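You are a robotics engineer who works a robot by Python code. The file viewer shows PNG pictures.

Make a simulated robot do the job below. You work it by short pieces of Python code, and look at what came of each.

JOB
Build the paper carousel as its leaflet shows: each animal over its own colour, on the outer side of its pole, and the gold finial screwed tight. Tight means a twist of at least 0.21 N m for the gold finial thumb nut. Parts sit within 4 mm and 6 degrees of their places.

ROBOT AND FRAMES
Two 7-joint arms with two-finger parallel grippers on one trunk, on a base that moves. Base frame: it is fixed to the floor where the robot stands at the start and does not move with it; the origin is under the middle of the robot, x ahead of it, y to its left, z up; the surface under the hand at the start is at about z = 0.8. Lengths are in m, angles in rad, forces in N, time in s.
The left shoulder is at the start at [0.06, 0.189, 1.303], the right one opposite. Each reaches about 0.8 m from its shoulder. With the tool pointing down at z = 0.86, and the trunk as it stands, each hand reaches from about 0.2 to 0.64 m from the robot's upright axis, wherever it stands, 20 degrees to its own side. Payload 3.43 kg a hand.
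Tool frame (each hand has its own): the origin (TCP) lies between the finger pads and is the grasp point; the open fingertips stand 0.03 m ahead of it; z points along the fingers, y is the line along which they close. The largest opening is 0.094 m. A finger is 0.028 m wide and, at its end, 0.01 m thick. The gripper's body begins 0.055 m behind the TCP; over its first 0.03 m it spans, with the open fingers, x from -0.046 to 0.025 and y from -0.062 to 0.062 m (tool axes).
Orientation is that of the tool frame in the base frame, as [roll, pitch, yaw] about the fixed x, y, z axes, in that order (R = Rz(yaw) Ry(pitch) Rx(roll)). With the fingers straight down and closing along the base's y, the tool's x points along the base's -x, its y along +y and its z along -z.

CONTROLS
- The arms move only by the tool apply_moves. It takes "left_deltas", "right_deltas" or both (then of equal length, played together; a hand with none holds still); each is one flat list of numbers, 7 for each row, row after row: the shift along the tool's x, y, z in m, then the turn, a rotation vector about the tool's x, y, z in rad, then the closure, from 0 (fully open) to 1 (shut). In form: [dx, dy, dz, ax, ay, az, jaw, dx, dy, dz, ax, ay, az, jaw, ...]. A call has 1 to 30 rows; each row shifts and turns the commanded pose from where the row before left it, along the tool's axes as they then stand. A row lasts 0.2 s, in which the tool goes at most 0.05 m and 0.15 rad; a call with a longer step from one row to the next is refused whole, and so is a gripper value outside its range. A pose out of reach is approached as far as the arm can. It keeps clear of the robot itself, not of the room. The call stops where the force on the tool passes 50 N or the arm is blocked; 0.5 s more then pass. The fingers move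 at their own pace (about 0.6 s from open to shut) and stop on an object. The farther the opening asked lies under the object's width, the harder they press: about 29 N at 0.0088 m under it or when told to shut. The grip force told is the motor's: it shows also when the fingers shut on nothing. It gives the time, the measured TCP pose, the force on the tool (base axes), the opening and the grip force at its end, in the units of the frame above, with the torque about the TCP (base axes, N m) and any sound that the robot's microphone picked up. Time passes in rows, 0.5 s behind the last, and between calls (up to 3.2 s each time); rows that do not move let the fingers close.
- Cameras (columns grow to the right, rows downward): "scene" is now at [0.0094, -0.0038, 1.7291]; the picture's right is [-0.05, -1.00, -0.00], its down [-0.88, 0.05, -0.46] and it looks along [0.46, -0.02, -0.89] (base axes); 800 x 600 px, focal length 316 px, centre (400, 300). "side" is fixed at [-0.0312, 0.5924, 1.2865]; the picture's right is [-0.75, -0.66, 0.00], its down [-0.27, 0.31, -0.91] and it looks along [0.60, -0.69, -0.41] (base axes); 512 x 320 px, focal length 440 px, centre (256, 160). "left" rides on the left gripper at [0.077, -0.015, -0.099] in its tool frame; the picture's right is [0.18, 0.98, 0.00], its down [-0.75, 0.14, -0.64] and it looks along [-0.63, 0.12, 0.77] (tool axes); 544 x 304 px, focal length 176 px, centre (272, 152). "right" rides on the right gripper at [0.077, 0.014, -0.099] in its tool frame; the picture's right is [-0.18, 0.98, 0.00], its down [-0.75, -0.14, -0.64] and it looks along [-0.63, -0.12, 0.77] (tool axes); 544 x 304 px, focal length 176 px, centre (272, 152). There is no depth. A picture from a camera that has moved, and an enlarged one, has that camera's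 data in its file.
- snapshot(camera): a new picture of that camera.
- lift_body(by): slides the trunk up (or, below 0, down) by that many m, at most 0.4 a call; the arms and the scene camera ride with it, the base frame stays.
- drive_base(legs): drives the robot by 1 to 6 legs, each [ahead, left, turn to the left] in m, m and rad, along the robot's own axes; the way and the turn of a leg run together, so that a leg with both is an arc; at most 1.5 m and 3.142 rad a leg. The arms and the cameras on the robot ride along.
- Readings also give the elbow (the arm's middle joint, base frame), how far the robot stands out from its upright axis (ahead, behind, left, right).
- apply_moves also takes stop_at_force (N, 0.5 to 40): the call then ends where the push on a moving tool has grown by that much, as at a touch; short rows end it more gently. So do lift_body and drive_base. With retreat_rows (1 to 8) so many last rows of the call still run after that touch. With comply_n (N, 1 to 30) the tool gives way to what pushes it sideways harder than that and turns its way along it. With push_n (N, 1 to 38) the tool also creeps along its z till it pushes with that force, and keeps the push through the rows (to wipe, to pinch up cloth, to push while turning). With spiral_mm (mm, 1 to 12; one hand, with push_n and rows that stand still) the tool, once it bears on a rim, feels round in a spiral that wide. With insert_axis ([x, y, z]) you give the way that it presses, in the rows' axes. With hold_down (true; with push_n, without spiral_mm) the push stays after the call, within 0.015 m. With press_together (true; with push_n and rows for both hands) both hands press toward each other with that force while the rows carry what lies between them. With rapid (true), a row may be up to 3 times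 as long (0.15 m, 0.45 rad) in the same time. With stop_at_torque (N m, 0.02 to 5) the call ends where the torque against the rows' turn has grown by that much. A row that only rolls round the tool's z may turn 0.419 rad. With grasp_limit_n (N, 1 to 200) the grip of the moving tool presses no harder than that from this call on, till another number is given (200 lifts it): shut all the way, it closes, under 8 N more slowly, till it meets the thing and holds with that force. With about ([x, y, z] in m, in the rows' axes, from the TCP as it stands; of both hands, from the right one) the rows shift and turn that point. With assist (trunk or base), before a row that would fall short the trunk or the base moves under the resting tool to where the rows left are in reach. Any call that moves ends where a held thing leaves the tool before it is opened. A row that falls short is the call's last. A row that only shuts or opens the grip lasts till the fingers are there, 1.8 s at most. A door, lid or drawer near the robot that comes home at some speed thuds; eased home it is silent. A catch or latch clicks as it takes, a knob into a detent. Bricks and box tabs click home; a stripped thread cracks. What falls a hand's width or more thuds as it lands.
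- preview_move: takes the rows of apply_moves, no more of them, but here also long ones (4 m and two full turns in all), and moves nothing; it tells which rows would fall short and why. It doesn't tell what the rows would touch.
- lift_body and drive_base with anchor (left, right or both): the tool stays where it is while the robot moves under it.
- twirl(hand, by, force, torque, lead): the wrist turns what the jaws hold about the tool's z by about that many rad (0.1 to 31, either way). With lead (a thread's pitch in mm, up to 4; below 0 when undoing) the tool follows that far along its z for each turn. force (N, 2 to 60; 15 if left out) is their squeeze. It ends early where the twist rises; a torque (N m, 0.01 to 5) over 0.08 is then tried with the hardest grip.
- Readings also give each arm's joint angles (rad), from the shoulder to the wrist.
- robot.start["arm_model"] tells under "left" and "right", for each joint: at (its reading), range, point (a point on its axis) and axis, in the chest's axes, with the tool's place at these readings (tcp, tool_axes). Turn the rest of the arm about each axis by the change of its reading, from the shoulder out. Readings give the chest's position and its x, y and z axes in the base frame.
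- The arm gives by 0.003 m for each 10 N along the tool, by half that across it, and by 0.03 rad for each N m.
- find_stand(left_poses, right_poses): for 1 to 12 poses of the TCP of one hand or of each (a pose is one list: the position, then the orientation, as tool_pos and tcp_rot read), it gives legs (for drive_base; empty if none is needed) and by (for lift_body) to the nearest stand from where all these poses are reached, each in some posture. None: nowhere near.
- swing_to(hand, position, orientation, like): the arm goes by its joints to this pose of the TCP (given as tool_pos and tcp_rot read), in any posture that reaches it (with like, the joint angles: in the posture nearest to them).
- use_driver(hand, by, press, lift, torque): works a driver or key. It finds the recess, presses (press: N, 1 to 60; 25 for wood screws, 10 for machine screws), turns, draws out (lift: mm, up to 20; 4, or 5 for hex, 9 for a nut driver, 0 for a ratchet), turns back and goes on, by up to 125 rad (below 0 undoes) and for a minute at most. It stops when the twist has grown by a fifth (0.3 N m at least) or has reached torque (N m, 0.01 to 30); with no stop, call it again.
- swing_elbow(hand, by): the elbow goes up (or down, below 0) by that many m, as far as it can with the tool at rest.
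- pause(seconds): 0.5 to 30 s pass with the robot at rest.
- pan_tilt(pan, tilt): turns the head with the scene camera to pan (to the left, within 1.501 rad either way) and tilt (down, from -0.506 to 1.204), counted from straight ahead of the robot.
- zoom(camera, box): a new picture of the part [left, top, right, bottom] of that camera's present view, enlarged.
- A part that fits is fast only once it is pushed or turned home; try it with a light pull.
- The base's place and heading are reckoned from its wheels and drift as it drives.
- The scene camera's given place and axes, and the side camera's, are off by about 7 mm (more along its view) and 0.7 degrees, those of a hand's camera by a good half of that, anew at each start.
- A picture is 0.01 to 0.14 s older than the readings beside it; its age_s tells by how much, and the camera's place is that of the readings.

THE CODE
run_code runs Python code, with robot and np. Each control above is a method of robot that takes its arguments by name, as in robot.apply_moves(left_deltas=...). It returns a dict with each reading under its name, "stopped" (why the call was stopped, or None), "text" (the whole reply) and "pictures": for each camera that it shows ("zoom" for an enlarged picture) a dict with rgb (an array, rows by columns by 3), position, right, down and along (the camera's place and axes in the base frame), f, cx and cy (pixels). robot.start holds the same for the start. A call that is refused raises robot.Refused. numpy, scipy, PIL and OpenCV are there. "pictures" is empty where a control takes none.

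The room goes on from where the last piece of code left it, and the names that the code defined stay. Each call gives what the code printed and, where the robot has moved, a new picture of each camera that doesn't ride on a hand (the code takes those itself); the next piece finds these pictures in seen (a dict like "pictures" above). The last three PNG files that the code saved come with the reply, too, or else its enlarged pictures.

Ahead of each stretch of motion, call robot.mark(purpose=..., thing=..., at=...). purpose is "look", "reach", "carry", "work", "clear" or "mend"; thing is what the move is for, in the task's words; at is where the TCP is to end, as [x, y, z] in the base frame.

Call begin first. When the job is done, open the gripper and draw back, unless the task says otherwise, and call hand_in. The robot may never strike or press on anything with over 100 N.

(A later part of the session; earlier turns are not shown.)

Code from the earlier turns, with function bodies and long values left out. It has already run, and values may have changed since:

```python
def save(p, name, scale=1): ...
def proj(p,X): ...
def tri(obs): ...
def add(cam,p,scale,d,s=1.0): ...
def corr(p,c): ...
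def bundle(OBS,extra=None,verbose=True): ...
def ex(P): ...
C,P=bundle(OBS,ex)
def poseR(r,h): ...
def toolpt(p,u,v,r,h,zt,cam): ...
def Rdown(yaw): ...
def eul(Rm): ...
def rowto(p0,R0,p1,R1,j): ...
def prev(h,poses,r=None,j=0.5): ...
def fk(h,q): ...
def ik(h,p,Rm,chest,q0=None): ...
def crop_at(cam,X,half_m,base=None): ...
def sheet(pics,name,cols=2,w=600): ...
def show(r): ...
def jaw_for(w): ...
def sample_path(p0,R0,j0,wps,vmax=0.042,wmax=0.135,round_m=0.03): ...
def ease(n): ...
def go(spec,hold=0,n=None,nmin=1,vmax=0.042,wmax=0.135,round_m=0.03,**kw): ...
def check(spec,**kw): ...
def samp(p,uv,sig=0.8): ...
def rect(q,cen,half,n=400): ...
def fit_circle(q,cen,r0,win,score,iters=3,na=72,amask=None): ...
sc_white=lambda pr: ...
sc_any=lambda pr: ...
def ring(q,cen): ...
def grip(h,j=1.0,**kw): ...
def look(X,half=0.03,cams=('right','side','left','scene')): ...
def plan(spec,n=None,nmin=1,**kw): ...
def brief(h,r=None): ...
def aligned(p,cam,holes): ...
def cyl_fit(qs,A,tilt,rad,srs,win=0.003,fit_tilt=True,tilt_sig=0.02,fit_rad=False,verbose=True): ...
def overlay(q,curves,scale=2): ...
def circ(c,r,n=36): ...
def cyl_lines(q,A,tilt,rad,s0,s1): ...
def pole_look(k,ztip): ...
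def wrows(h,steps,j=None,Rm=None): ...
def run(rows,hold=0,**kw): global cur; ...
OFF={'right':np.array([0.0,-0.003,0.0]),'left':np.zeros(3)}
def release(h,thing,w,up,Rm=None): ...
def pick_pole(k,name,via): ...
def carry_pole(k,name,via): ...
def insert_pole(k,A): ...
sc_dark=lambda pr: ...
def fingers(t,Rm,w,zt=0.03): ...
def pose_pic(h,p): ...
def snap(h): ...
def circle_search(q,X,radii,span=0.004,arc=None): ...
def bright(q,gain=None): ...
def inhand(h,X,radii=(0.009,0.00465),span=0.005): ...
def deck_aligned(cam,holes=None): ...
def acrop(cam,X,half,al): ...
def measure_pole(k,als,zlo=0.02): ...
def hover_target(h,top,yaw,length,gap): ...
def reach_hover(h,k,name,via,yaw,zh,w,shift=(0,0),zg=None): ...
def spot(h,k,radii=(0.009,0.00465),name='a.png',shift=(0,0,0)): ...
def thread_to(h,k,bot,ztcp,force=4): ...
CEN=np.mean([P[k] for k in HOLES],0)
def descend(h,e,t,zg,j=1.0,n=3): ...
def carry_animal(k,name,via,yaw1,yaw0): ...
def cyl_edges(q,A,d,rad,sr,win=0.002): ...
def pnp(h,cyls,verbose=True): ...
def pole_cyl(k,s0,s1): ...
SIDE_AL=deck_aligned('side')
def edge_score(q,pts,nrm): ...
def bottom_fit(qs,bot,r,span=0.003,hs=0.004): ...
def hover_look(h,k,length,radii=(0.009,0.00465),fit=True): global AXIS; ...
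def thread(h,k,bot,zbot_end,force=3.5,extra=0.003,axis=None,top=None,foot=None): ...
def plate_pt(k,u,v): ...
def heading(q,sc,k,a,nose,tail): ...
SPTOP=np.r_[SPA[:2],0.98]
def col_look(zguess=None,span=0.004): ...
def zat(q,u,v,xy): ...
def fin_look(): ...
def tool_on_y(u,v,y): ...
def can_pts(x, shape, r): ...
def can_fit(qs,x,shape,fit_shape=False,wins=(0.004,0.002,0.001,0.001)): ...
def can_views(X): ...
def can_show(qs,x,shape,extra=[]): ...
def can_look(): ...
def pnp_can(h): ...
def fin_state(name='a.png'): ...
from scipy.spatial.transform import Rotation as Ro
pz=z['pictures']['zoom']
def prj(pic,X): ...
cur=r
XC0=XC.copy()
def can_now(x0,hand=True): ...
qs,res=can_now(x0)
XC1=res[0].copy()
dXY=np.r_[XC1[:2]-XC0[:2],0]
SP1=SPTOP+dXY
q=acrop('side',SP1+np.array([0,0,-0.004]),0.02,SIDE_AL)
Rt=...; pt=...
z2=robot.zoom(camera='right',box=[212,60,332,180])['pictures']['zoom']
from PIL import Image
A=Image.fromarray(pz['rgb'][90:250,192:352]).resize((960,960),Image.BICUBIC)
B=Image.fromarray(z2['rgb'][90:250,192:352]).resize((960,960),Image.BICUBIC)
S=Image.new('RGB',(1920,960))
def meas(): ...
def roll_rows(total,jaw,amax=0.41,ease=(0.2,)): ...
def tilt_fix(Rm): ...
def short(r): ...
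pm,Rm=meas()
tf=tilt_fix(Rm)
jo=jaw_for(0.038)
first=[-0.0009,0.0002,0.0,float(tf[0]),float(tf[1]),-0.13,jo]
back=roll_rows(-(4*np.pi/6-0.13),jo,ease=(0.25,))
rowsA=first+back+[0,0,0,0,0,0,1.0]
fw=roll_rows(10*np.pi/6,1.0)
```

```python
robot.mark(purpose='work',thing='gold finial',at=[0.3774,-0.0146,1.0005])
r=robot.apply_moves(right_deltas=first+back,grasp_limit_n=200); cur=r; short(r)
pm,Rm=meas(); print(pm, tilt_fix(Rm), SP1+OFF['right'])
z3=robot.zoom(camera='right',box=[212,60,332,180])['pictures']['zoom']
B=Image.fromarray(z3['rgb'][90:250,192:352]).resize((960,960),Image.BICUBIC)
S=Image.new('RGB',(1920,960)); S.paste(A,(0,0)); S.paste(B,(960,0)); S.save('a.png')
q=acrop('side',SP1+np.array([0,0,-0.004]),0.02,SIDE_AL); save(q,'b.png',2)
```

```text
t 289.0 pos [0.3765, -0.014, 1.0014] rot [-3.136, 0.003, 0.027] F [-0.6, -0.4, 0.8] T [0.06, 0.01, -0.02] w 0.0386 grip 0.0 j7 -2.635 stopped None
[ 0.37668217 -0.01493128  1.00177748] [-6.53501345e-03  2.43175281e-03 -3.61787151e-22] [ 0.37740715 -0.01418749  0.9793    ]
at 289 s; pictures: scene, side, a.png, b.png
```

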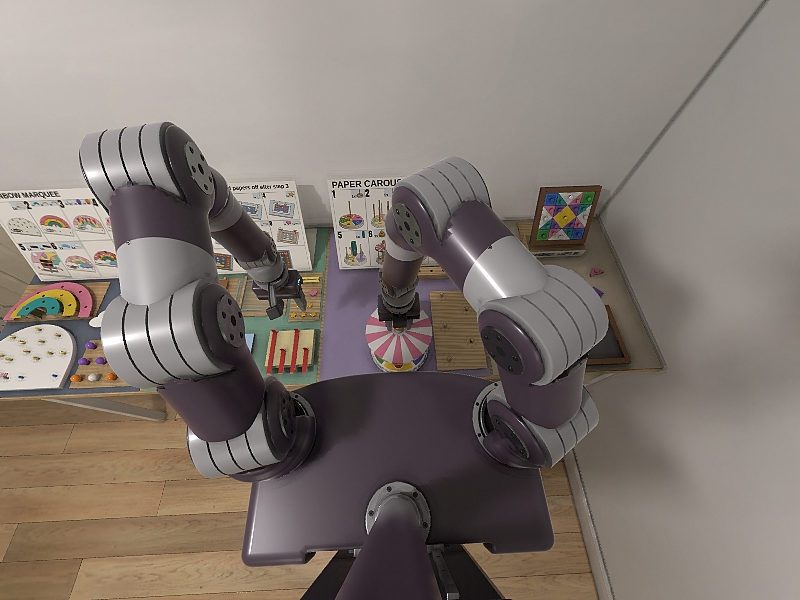

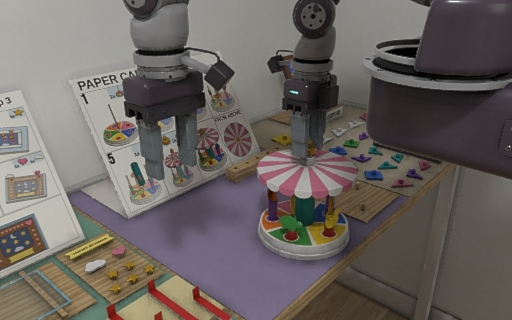

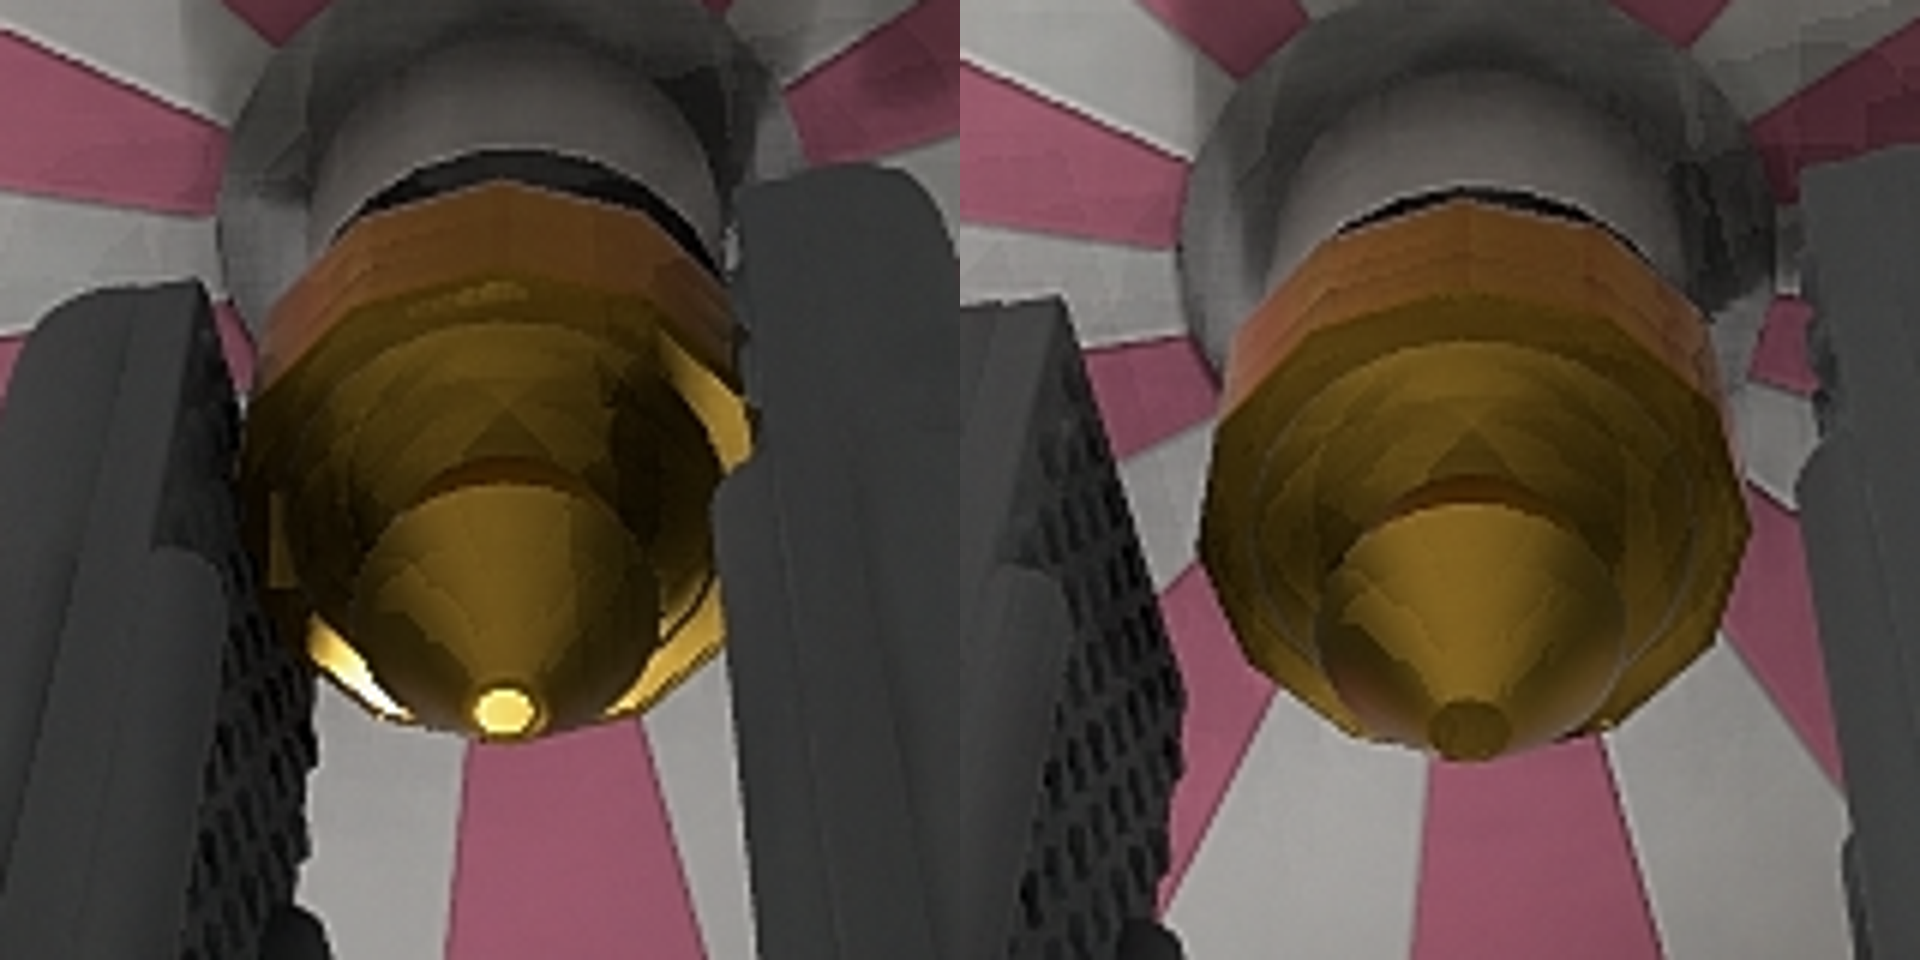

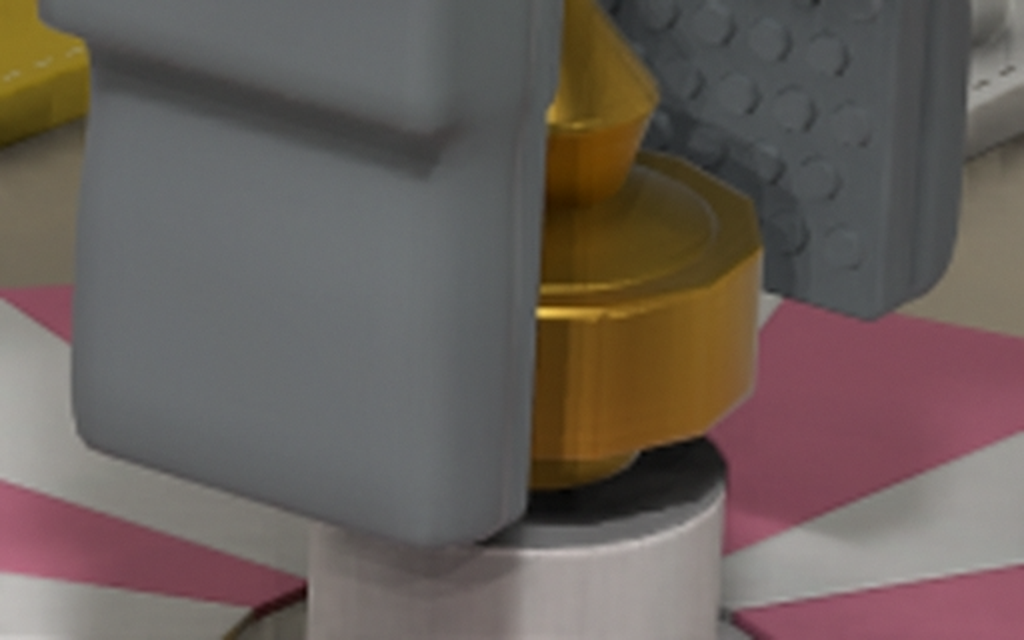

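```python
r=robot.apply_moves(right_deltas=[0,0,0,0,0,0,1.0]); cur=r; short(r)
r=robot.apply_moves(right_deltas=fw,push_n=6,stop_at_torque=0.15); cur=r; short(r)
pm,Rm=meas(); print(pm, tilt_fix(Rm))
qs,res=can_now(XC1); print(np.round(res[0]-XC1,4), np.degrees(res[0][3]-XC1[3]))
q=acrop('side',SP1+np.array([0,0,-0.004]),0.02,SIDE_AL); save(q,'b.png',2)
```

```text
t 289.5 pos [0.3763, -0.0142, 1.0016] rot [-3.136, 0.003, 0.027] F [-0.6, 0.5, -0.4] T [0.05, 0.0, 0.03] w 0.0286 grip 28.6 j7 -2.639 stopped None
t 292.8 pos [0.3769, -0.0155, 1.0011] rot [3.139, -0.003, 1.07] F [-0.2, -1.5, 5.2] T [0.01, -0.03, 0.04] w 0.0287 grip 29.5 j7 2.651 stopped None
[ 0.37701339 -0.01548672  1.00151268] [ 1.31846390e-03 -1.98090742e-03 -2.09223305e-22]
edges [141, 206] median res mm [0.21, 0.12]
[ 0.     -0.     -0.      0.0008  0.0008 -0.0004] 0.04641816529760588
at 293 s; pictures: scene, side, b.png
```

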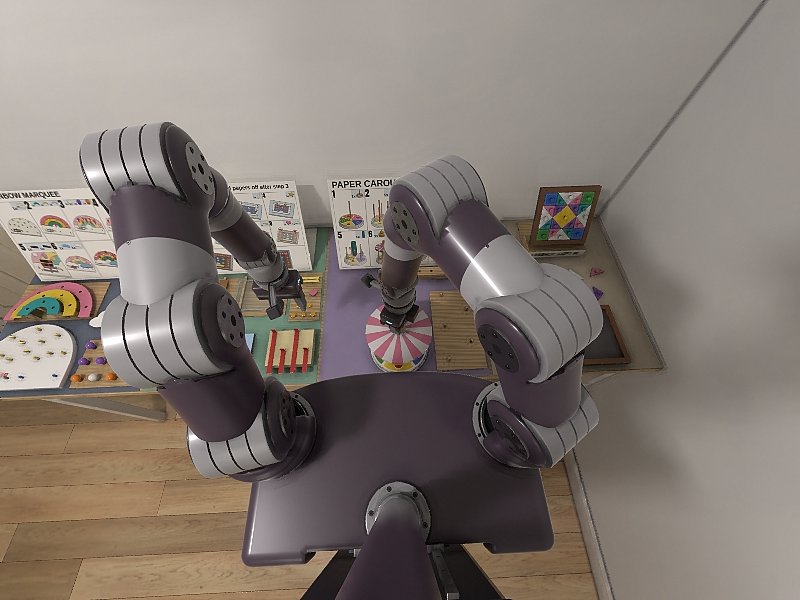

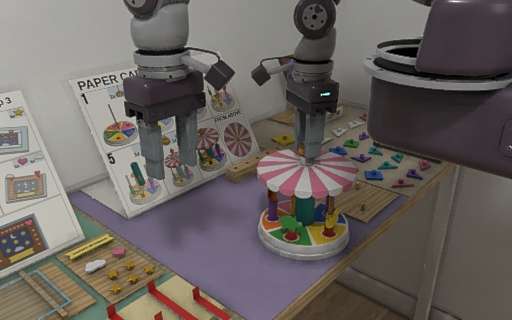

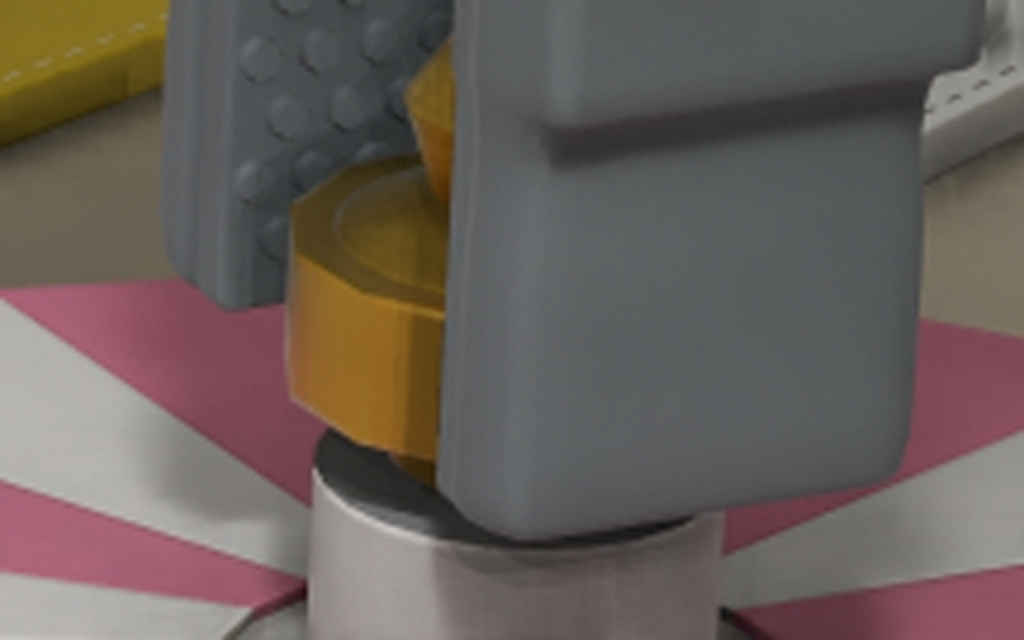

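```python
def regrip(lift,ang=10*np.pi/6):
    global cur
    rows=[0,0,-lift,0,0,0,1.0]+[0,0,0,0,0,0,jo]+roll_rows(-ang,jo,ease=(0.25,))+[0,0,0,0,0,0,1.0]
    r=robot.apply_moves(right_deltas=rows); cur=r; short(r); return r
regrip(0.0015)
r=robot.apply_moves(right_deltas=fw,push_n=8,stop_at_torque=0.15); cur=r; short(r)
pm,Rm=meas(); print(pm, tilt_fix(Rm))
qs,res=can_now(XC1); print(np.round(res[0]-XC1,4), np.degrees(res[0][3]-XC1[3]))
q=acrop('side',SP1+np.array([0,0,-0.004]),0.02,SIDE_AL); save(q,'b.png',2)
```

```text
t 297.3 pos [0.3765, -0.0151, 1.0007] rot [-3.14, -0.004, 0.023] F [1.7, -2.1, 0.2] T [0.01, 0.07, 0.03] w 0.0287 grip 28.6 j7 -2.588 stopped None
t 300.7 pos [0.3772, -0.0153, 0.9996] rot [3.139, -0.004, 1.072] F [-1.6, -5.5, 9.4] T [-0.19, -0.02, 0.06] w 0.0286 grip 29.1 j7 2.651 stopped None
[ 0.37679448 -0.01510602  0.99964807] [ 1.57683230e-03 -3.92548783e-03  2.99765136e-22]
edges [147, 207] median res mm [0.23, 0.12]
[ 0.0001  0.0003 -0.0001  0.0011  0.001   0.0001] 0.06559853219419397
at 301 s; pictures: scene, side, b.png
```

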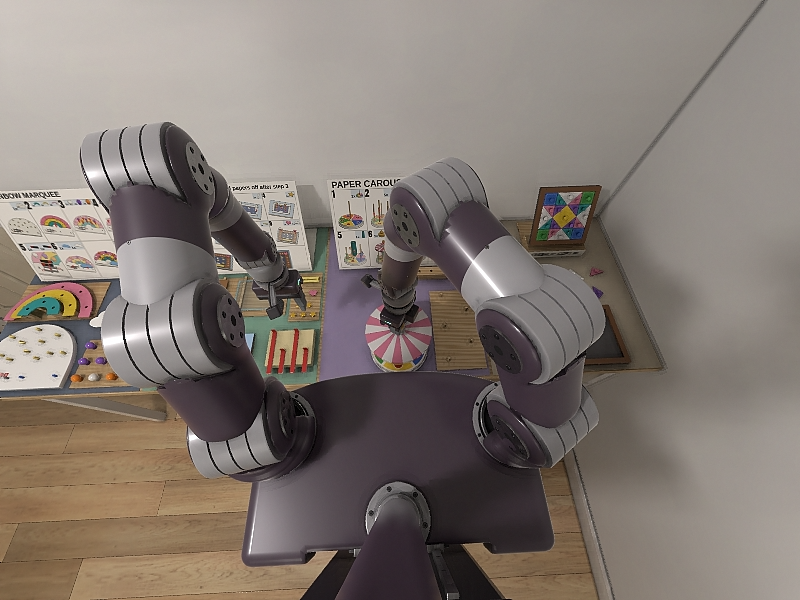

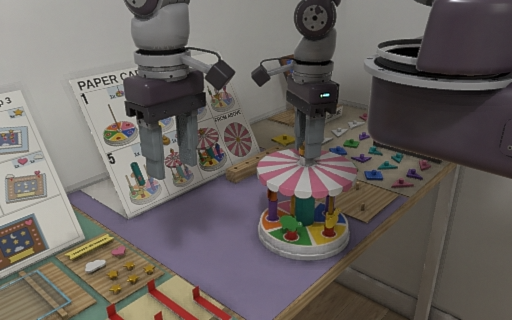

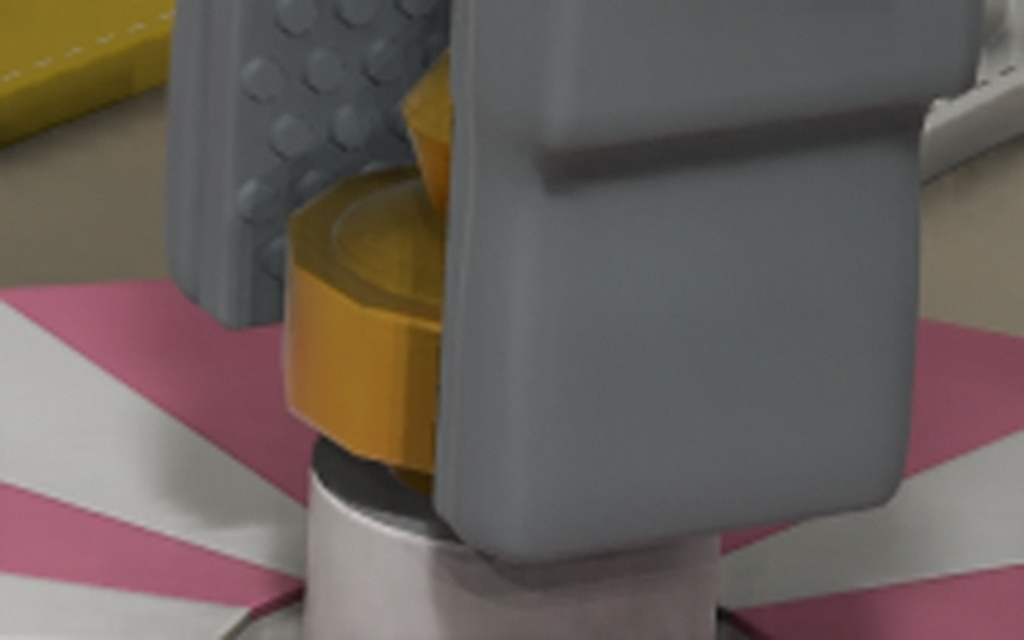

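```python
sh=Rm.T@np.array([0,-0.0005,0.0030])
rows=[float(sh[0]),float(sh[1]),float(sh[2]),0,0,0,1.0]+[0,0,0,0,0,0,jo]+roll_rows(-10*np.pi/6,jo,ease=(0.25,))+[0,0,0,0,0,0,1.0]
r=robot.apply_moves(right_deltas=rows); cur=r; short(r)
rows=[]
for a in [0.15,0.25,0.25,0.2]+[0.11]*26: rows+=[0,0,0,0,0,a,1.0]
r=robot.apply_moves(right_deltas=rows,push_n=12,stop_at_torque=0.12); cur=r; short(r)
print(r['text'][-500:])
pm,Rm=meas(); print(pm, tilt_fix(Rm))
qs,res=can_now(XC1); print(np.round(res[0]-XC1,4), np.degrees(res[0][3]-XC1[3]))
q=acrop('side',SP1+np.array([0,0,-0.004]),0.02,SIDE_AL); save(q,'b.png',2)
```

```text
t 305.0 pos [0.377, -0.0151, 0.9996] rot [-3.138, 0.003, 0.025] F [-0.6, -1.8, 0.4] T [0.07, -0.03, 0.02] w 0.0271 grip 29.0 j7 -2.621 stopped None
t 306.6 pos [0.378, -0.0137, 0.9989] rot [-3.139, 0.001, -0.81] F [-0.4, -0.6, -0.3] T [0.03, 0.0, -0.03] w 0.0271 grip 28.6 j7 -1.754 stopped stopped in row 6 (right hand): the torque grew by the amount asked; the commanded pose is now the measured one
ht_elbow: [0.301, -0.061, 1.4642]
right joints allow a turn about the tool's z of: [4.712, -1.222]
trunk travel left (down, up): [-0.875, 0.115]
robot x, y, heading: [0.0416, 0.0009, -0.002]
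stands out: [0.422, 0.246, 0.299, 0.279]
chest position: [0.0463, 0.0011, 1.3027]
chest axes: [[1.0, -0.0005, -0.0016], [0.0005, 1.0, -0.0004], [0.0016, 0.0004, 1.0]]
head pan, tilt: [-0.052, 1.087]
stopped in row 6 (right hand): the torque grew by the amount asked; the commanded pose is now the measured one
[ 0.37754894 -0.01415698  0.99930936] [-4.46448088e-03 -6.39571226e-04  9.97589819e-24]
edges [143, 200] median res mm [0.22, 0.13]
[ 0.0004  0.0003 -0.0002  0.0251  0.0038 -0.0018] 1.4366800296237006
at 307 s; pictures: scene, side, b.png
```

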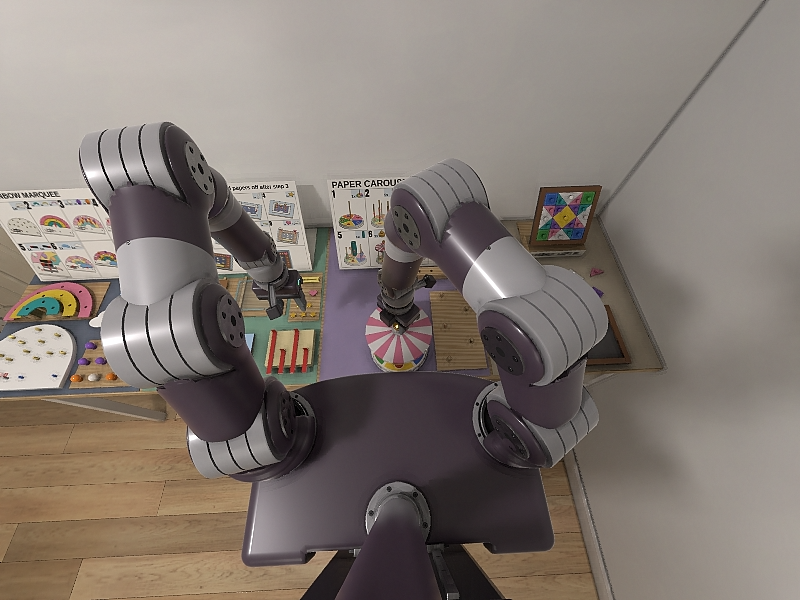

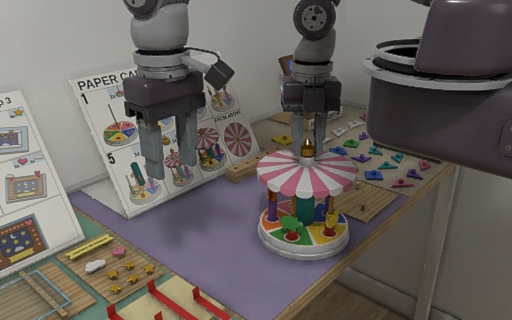

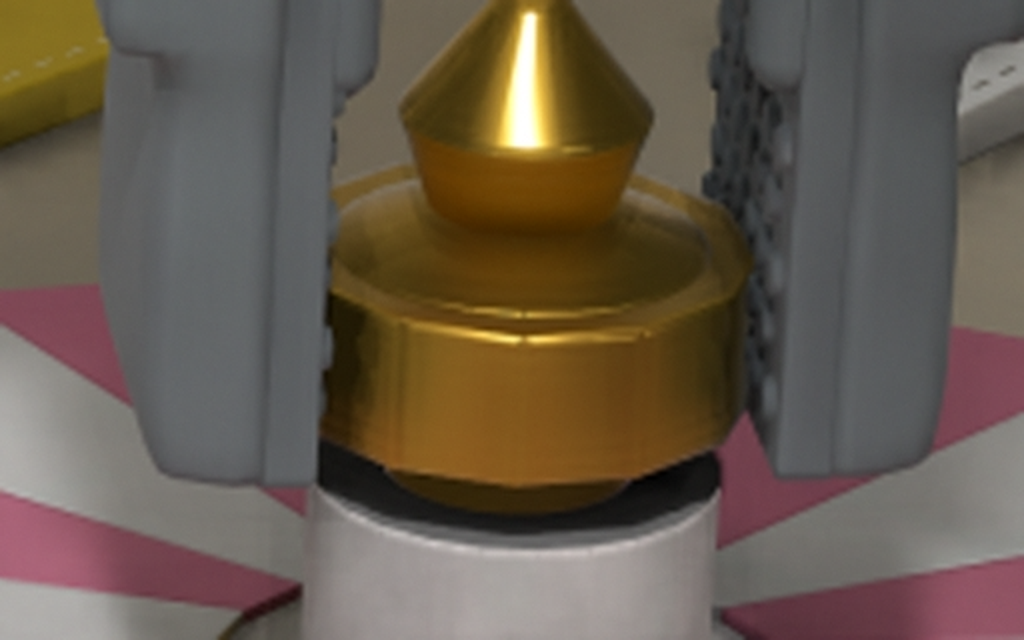

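```python
XC2=res[0].copy()
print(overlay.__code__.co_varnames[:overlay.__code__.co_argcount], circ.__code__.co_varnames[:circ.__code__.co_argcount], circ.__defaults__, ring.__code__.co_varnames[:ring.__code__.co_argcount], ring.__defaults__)
print({k:np.round(v,4).tolist() for k,v in P.items() if k in ('hg','hy','ho','hb','hp')}, CEN)
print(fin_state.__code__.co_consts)
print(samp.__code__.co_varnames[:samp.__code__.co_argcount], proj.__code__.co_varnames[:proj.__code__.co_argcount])
qd=acrop('side',np.array([0.379,-0.0115,0.84]),0.062,SIDE_AL)
save(qd,'a.png',3)
```

```text
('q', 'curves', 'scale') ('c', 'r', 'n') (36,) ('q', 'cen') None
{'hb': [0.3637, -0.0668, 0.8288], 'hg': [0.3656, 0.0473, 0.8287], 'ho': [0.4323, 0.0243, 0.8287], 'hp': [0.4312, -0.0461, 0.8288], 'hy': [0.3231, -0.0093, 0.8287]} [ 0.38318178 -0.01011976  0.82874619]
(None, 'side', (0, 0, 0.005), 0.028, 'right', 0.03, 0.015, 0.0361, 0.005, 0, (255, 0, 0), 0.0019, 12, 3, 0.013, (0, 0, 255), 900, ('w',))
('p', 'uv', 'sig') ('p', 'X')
at 307 s; pictures: a.png
```

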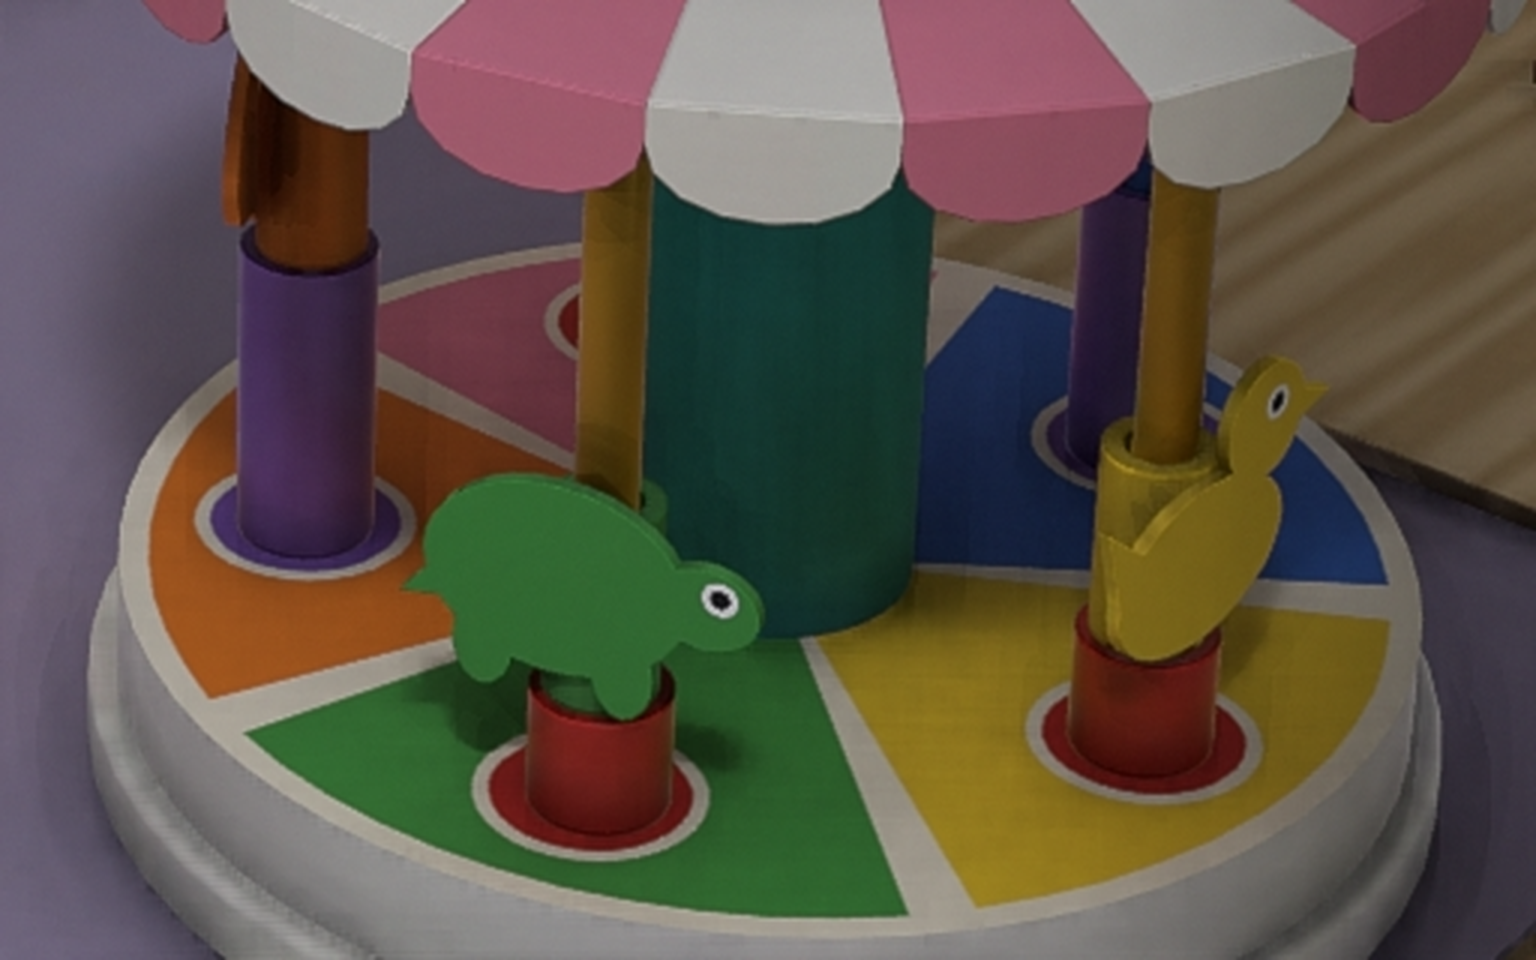

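```python
from scipy.optimize import least_squares
def deck_now(qd,guess):
    # guess: (dx,dy,th); fit white rings of green, yellow, orange
    def tf(X,g):
        c,s=np.cos(g[2]),np.sin(g[2]); d=X-CEN
        return CEN+np.array([c*d[0]-s*d[1]+g[0], s*d[0]+c*d[1]+g[1], d[2]])
    img=qd['rgb'].astype(float)
    wh=img.min(axis=2)
    from scipy.ndimage import map_coordinates, gaussian_filter
    wh=gaussian_filter(wh,0.7)
    look=np.array([qd['along'][0],qd['along'][1]]); a0=np.arctan2(-look[1],-look[0])
    an=a0+np.radians(np.linspace(-110,110,60))
    def score(g,rr):
        s=0
        for k in ('hg','hy','ho'):
            c=tf(P[k],g); X=c+rr*np.c_[np.cos(an),np.sin(an),0*an]
            uv=np.array([prj(qd,x) for x in X])
            s+=map_coordinates(wh,[uv[:,1]-0.5,uv[:,0]-0.5],order=1).mean()
        return s
    from scipy.optimize import minimize
    best=None
    for dth in (-0.03,0,0.03):
        x0=np.r_[guess[0]*1e3,guess[1]*1e3,(guess[2]+dth)*60,13.0]
        o=minimize(lambda x:-score([x[0]/1e3,x[1]/1e3,x[2]/60],x[3]/1e3),x0,method='Nelder-Mead',options=dict(initial_simplex=np.vstack([x0,x0+np.eye(4)*0.7]),xatol=0.01,fatol=0.01))
        if best is None or o.fun<best.fun: best=o
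    x=best.x; print('deck shift mm',np.round(x[:2],2),'turn deg',round(np.degrees(x[2]/60),2),'ring r',round(x[3],2),round(best.fun,1))
    return np.array([x[0]/1e3,x[1]/1e3,x[2]/60])
G=deck_now(qd,[-0.004,-0.0013,np.radians(-3)])
print('canopy shift',np.round((XC2-XC0)[:3]*1e3,2),'turn',np.degrees(XC2[3]-XC0[3]))
```

```text
deck shift mm [-3.68 -1.34] turn deg -2.15 ring r 13.4 -324.9
canopy shift [-3.53 -1.01 -0.01] turn -2.2779364520489467
at 307 s; pictures: none, as the robot has not moved
```

```python
def yaw_now(): 
    return cur['right_tcp_rot'][2]
y0=yaw_now(); j0=cur['right_joint angles'][-1]
q_before=acrop('side',SP1+np.array([0,0,-0.004]),0.02,SIDE_AL)
rows=[0,0,0,0,0,0,1.0]*6
for a in [0.03]*24: rows+=[0,0,0,0,0,a,1.0]
r=robot.apply_moves(right_deltas=rows,push_n=16,stop_at_torque=0.34); cur=r; short(r)
print('turned',y0-yaw_now())
print(r['text'][-400:])
qs,res=can_now(XC2); print(np.round(res[0]-XC2,4), np.degrees(res[0][3]-XC2[3]))
qd=acrop('side',np.array([0.379,-0.0115,0.84]),0.062,SIDE_AL); G2=deck_now(qd,G)
q=acrop('side',SP1+np.array([0,0,-0.004]),0.02,SIDE_AL); save(q,'b.png',2)
```

```text
t 311.9 pos [0.3784, -0.0136, 0.9989] rot [-3.139, -0.001, -0.986] F [-1.6, 1.1, 2.3] T [0.05, 0.0, -0.02] w 0.0271 grip 28.9 j7 -1.578 stopped stopped in row 13 (right hand): the torque grew by the amount asked; the commanded pose is now the measured one
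turned 0.17599999999999993
]
trunk travel left (down, up): [-0.875, 0.115]
robot x, y, heading: [0.0416, 0.0009, -0.002]
stands out: [0.422, 0.246, 0.3, 0.278]
chest position: [0.0451, 0.0014, 1.3022]
chest axes: [[1.0, -0.0004, -0.001], [0.0004, 1.0, -0.0009], [0.001, 0.0009, 1.0]]
head pan, tilt: [-0.052, 1.087]
stopped in row 13 (right hand): the torque grew by the amount asked; the commanded pose is now the measured one
edges [134, 204] median res mm [0.19, 0.15]
[ 0.0004 -0.0001 -0.      0.0011  0.0015 -0.0012] 0.061376173776288775
deck shift mm [-3.46 -1.41] turn deg -1.96 ring r 13.34 -324.9
at 312 s; pictures: scene, side, b.png
```

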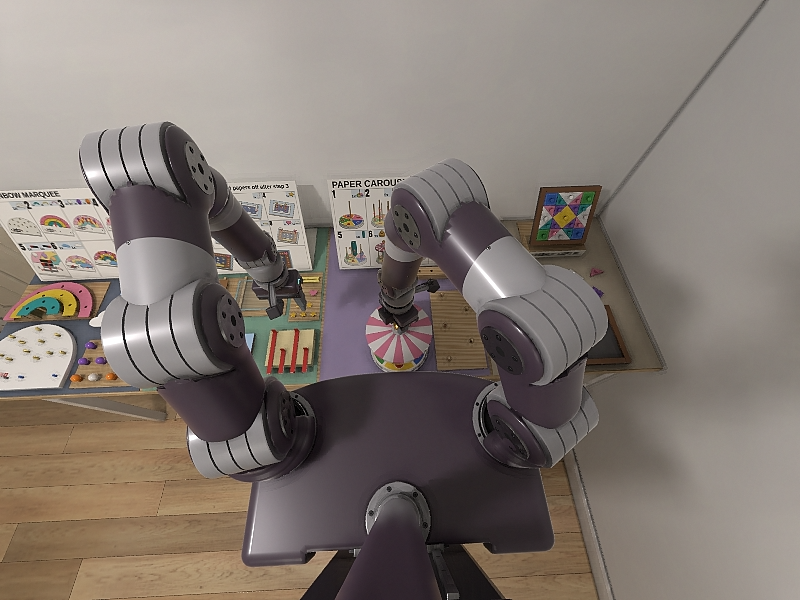

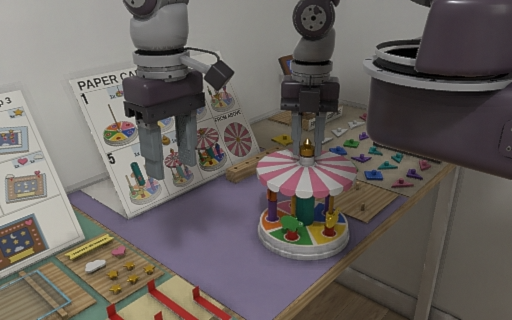

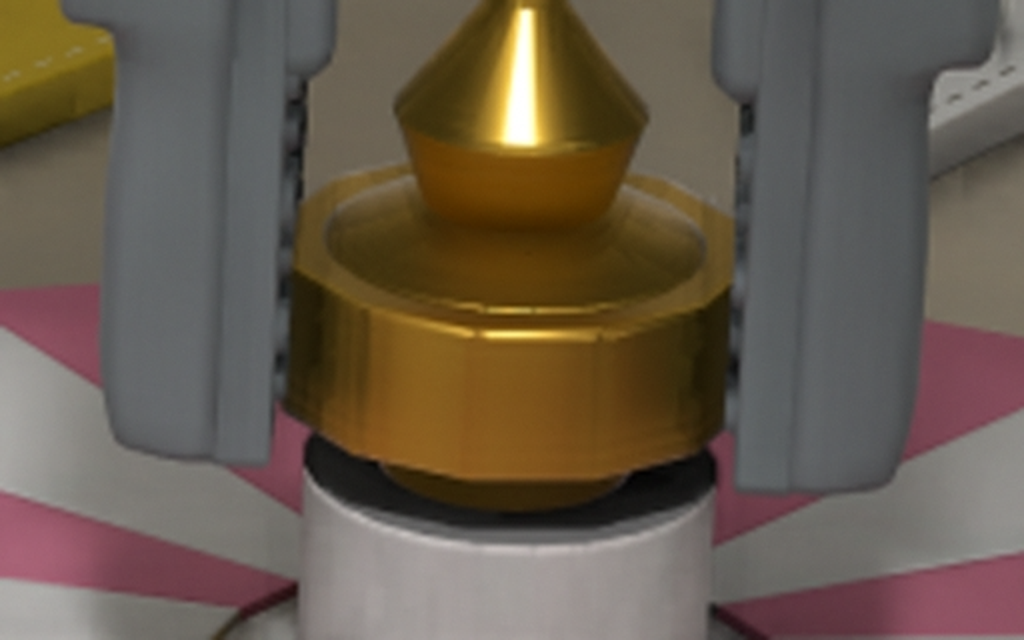

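```python
y0=yaw_now()
rows=[0,0,0,0,0,0,1.0]*4+[0,0,0,0,0,0.012,1.0]*4+[0,0,0,0,0,0,1.0]*2
r=robot.apply_moves(right_deltas=rows,push_n=12,stop_at_torque=0.48); cur=r; short(r)
print('turned',y0-yaw_now())
print([l for l in r['text'].split('\n') if 'mean' in l or 'sound' in l or 'heard' in l])
qs,res=can_now(XC2); print(np.round(res[0]-XC2,4), np.degrees(res[0][3]-XC2[3]))
q=acrop('side',SP1+np.array([0,0,-0.004]),0.02,SIDE_AL); save(q,'b.png',2)
```

```text
t 314.8 pos [0.3783, -0.0135, 0.9988] rot [3.14, -0.003, -1.025] F [-3.6, 0.0, 11.0] T [-0.08, 0.17, 0.15] w 0.0271 grip 29.2 j7 -1.536 stopped None
turned 0.038999999999999924
['left_mean force: [-0.06, -0.08, 0.08]', 'right_mean force: [-2.72, -1.33, 11.66]']
edges [139, 201] median res mm [0.23, 0.12]
[ 0.0001 -0.0001 -0.      0.0003  0.0002 -0.0004] 0.018626949247954855
at 315 s; pictures: scene, side, b.png
```

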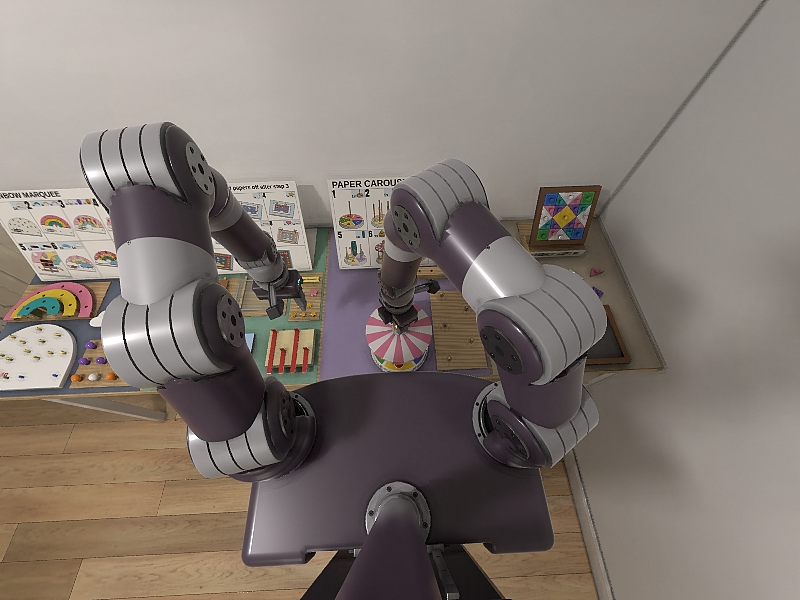

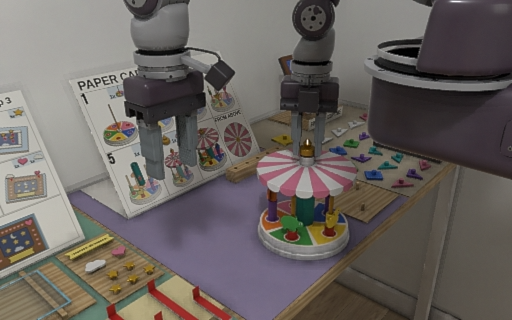

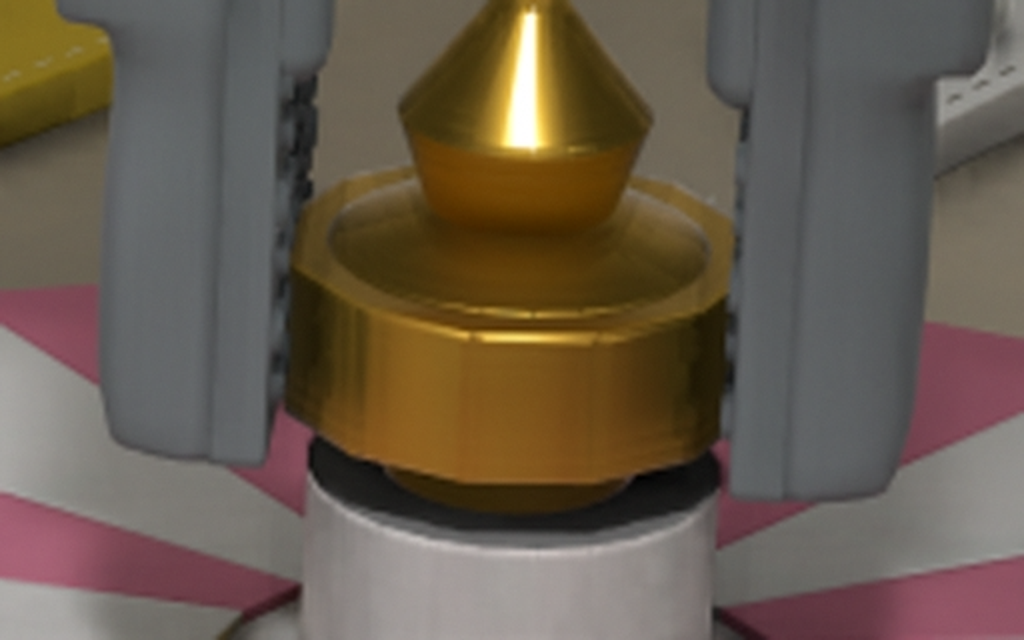

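```python
s=robot.snapshot(camera='side'); print([k for k in s.keys()]); print(s['text'][:300])
r=robot.pause(seconds=0.5); cur=r; short(r)
q2=acrop('side',SP1+np.array([0,0,-0.004]),0.02,SIDE_AL); save(q2,'b.png',2)
```

```text
['stopped', 'text', 'taken', 'pictures']
taken
t 315.3 pos [0.3783, -0.0135, 0.9988] rot [3.14, -0.002, -1.028] F [-3.5, -1.7, 12.0] T [-0.07, 0.08, 0.11] w 0.0271 grip 28.8 j7 -1.534 stopped None
at 315 s; pictures: scene, side, b.png
```

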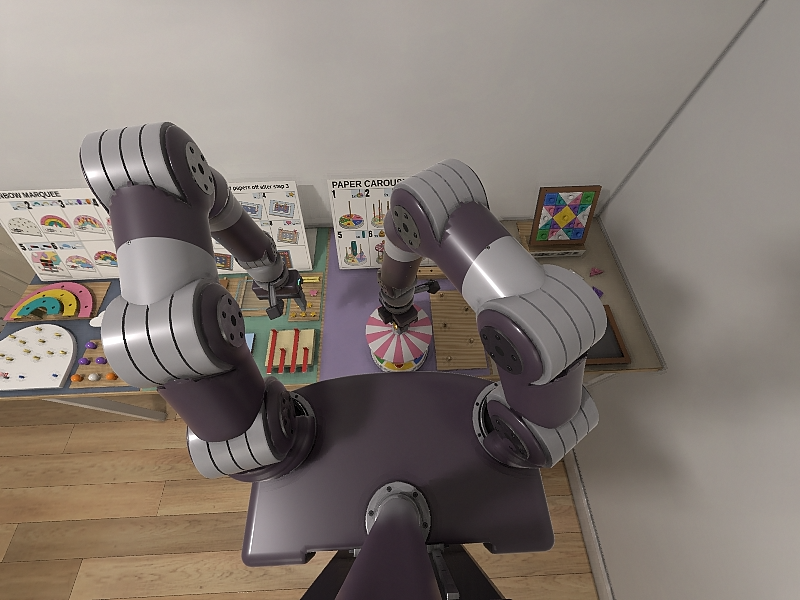

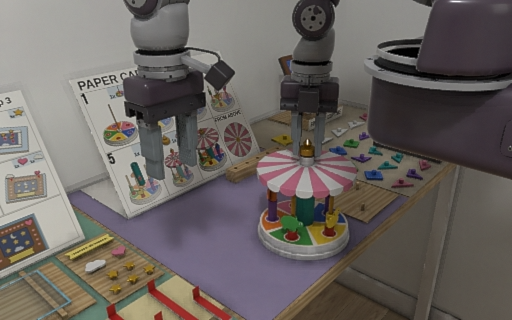

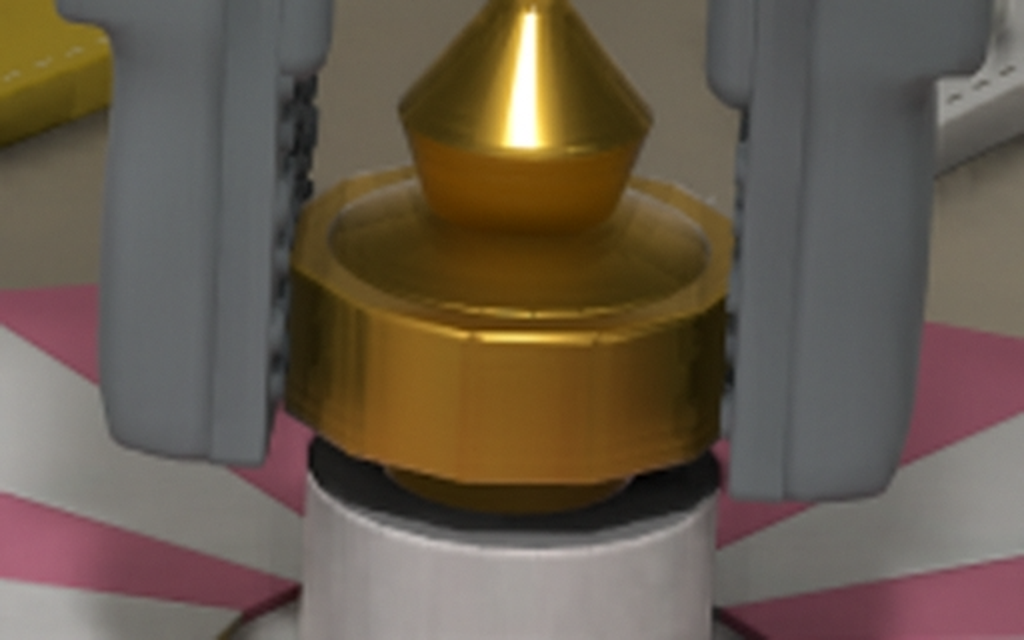

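```python
y0=yaw_now()
rows=[0,0,0,0,0,0.015,1.0]*4
r=robot.apply_moves(right_deltas=rows,push_n=14,stop_at_torque=0.38); cur=r; short(r)
print('turned',y0-yaw_now())
qs,res=can_now(XC2); print(np.round(res[0]-XC2,4), np.degrees(res[0][3]-XC2[3]))
q3=acrop('side',SP1+np.array([0,0,-0.004]),0.02,SIDE_AL); save(q3,'b.png',2)
```

```text
t 317.2 pos [0.3783, -0.0135, 0.9986] rot [3.141, -0.003, -1.083] F [-3.1, -1.0, 12.8] T [0.04, -0.01, 0.41] w 0.0271 grip 28.5 j7 -1.475 stopped None
turned 0.05499999999999994
edges [134, 204] median res mm [0.21, 0.15]
[ 0.0002 -0.     -0.0001  0.0006 -0.0003  0.0004] 0.03201767230904193
at 317 s; pictures: scene, side, b.png
```

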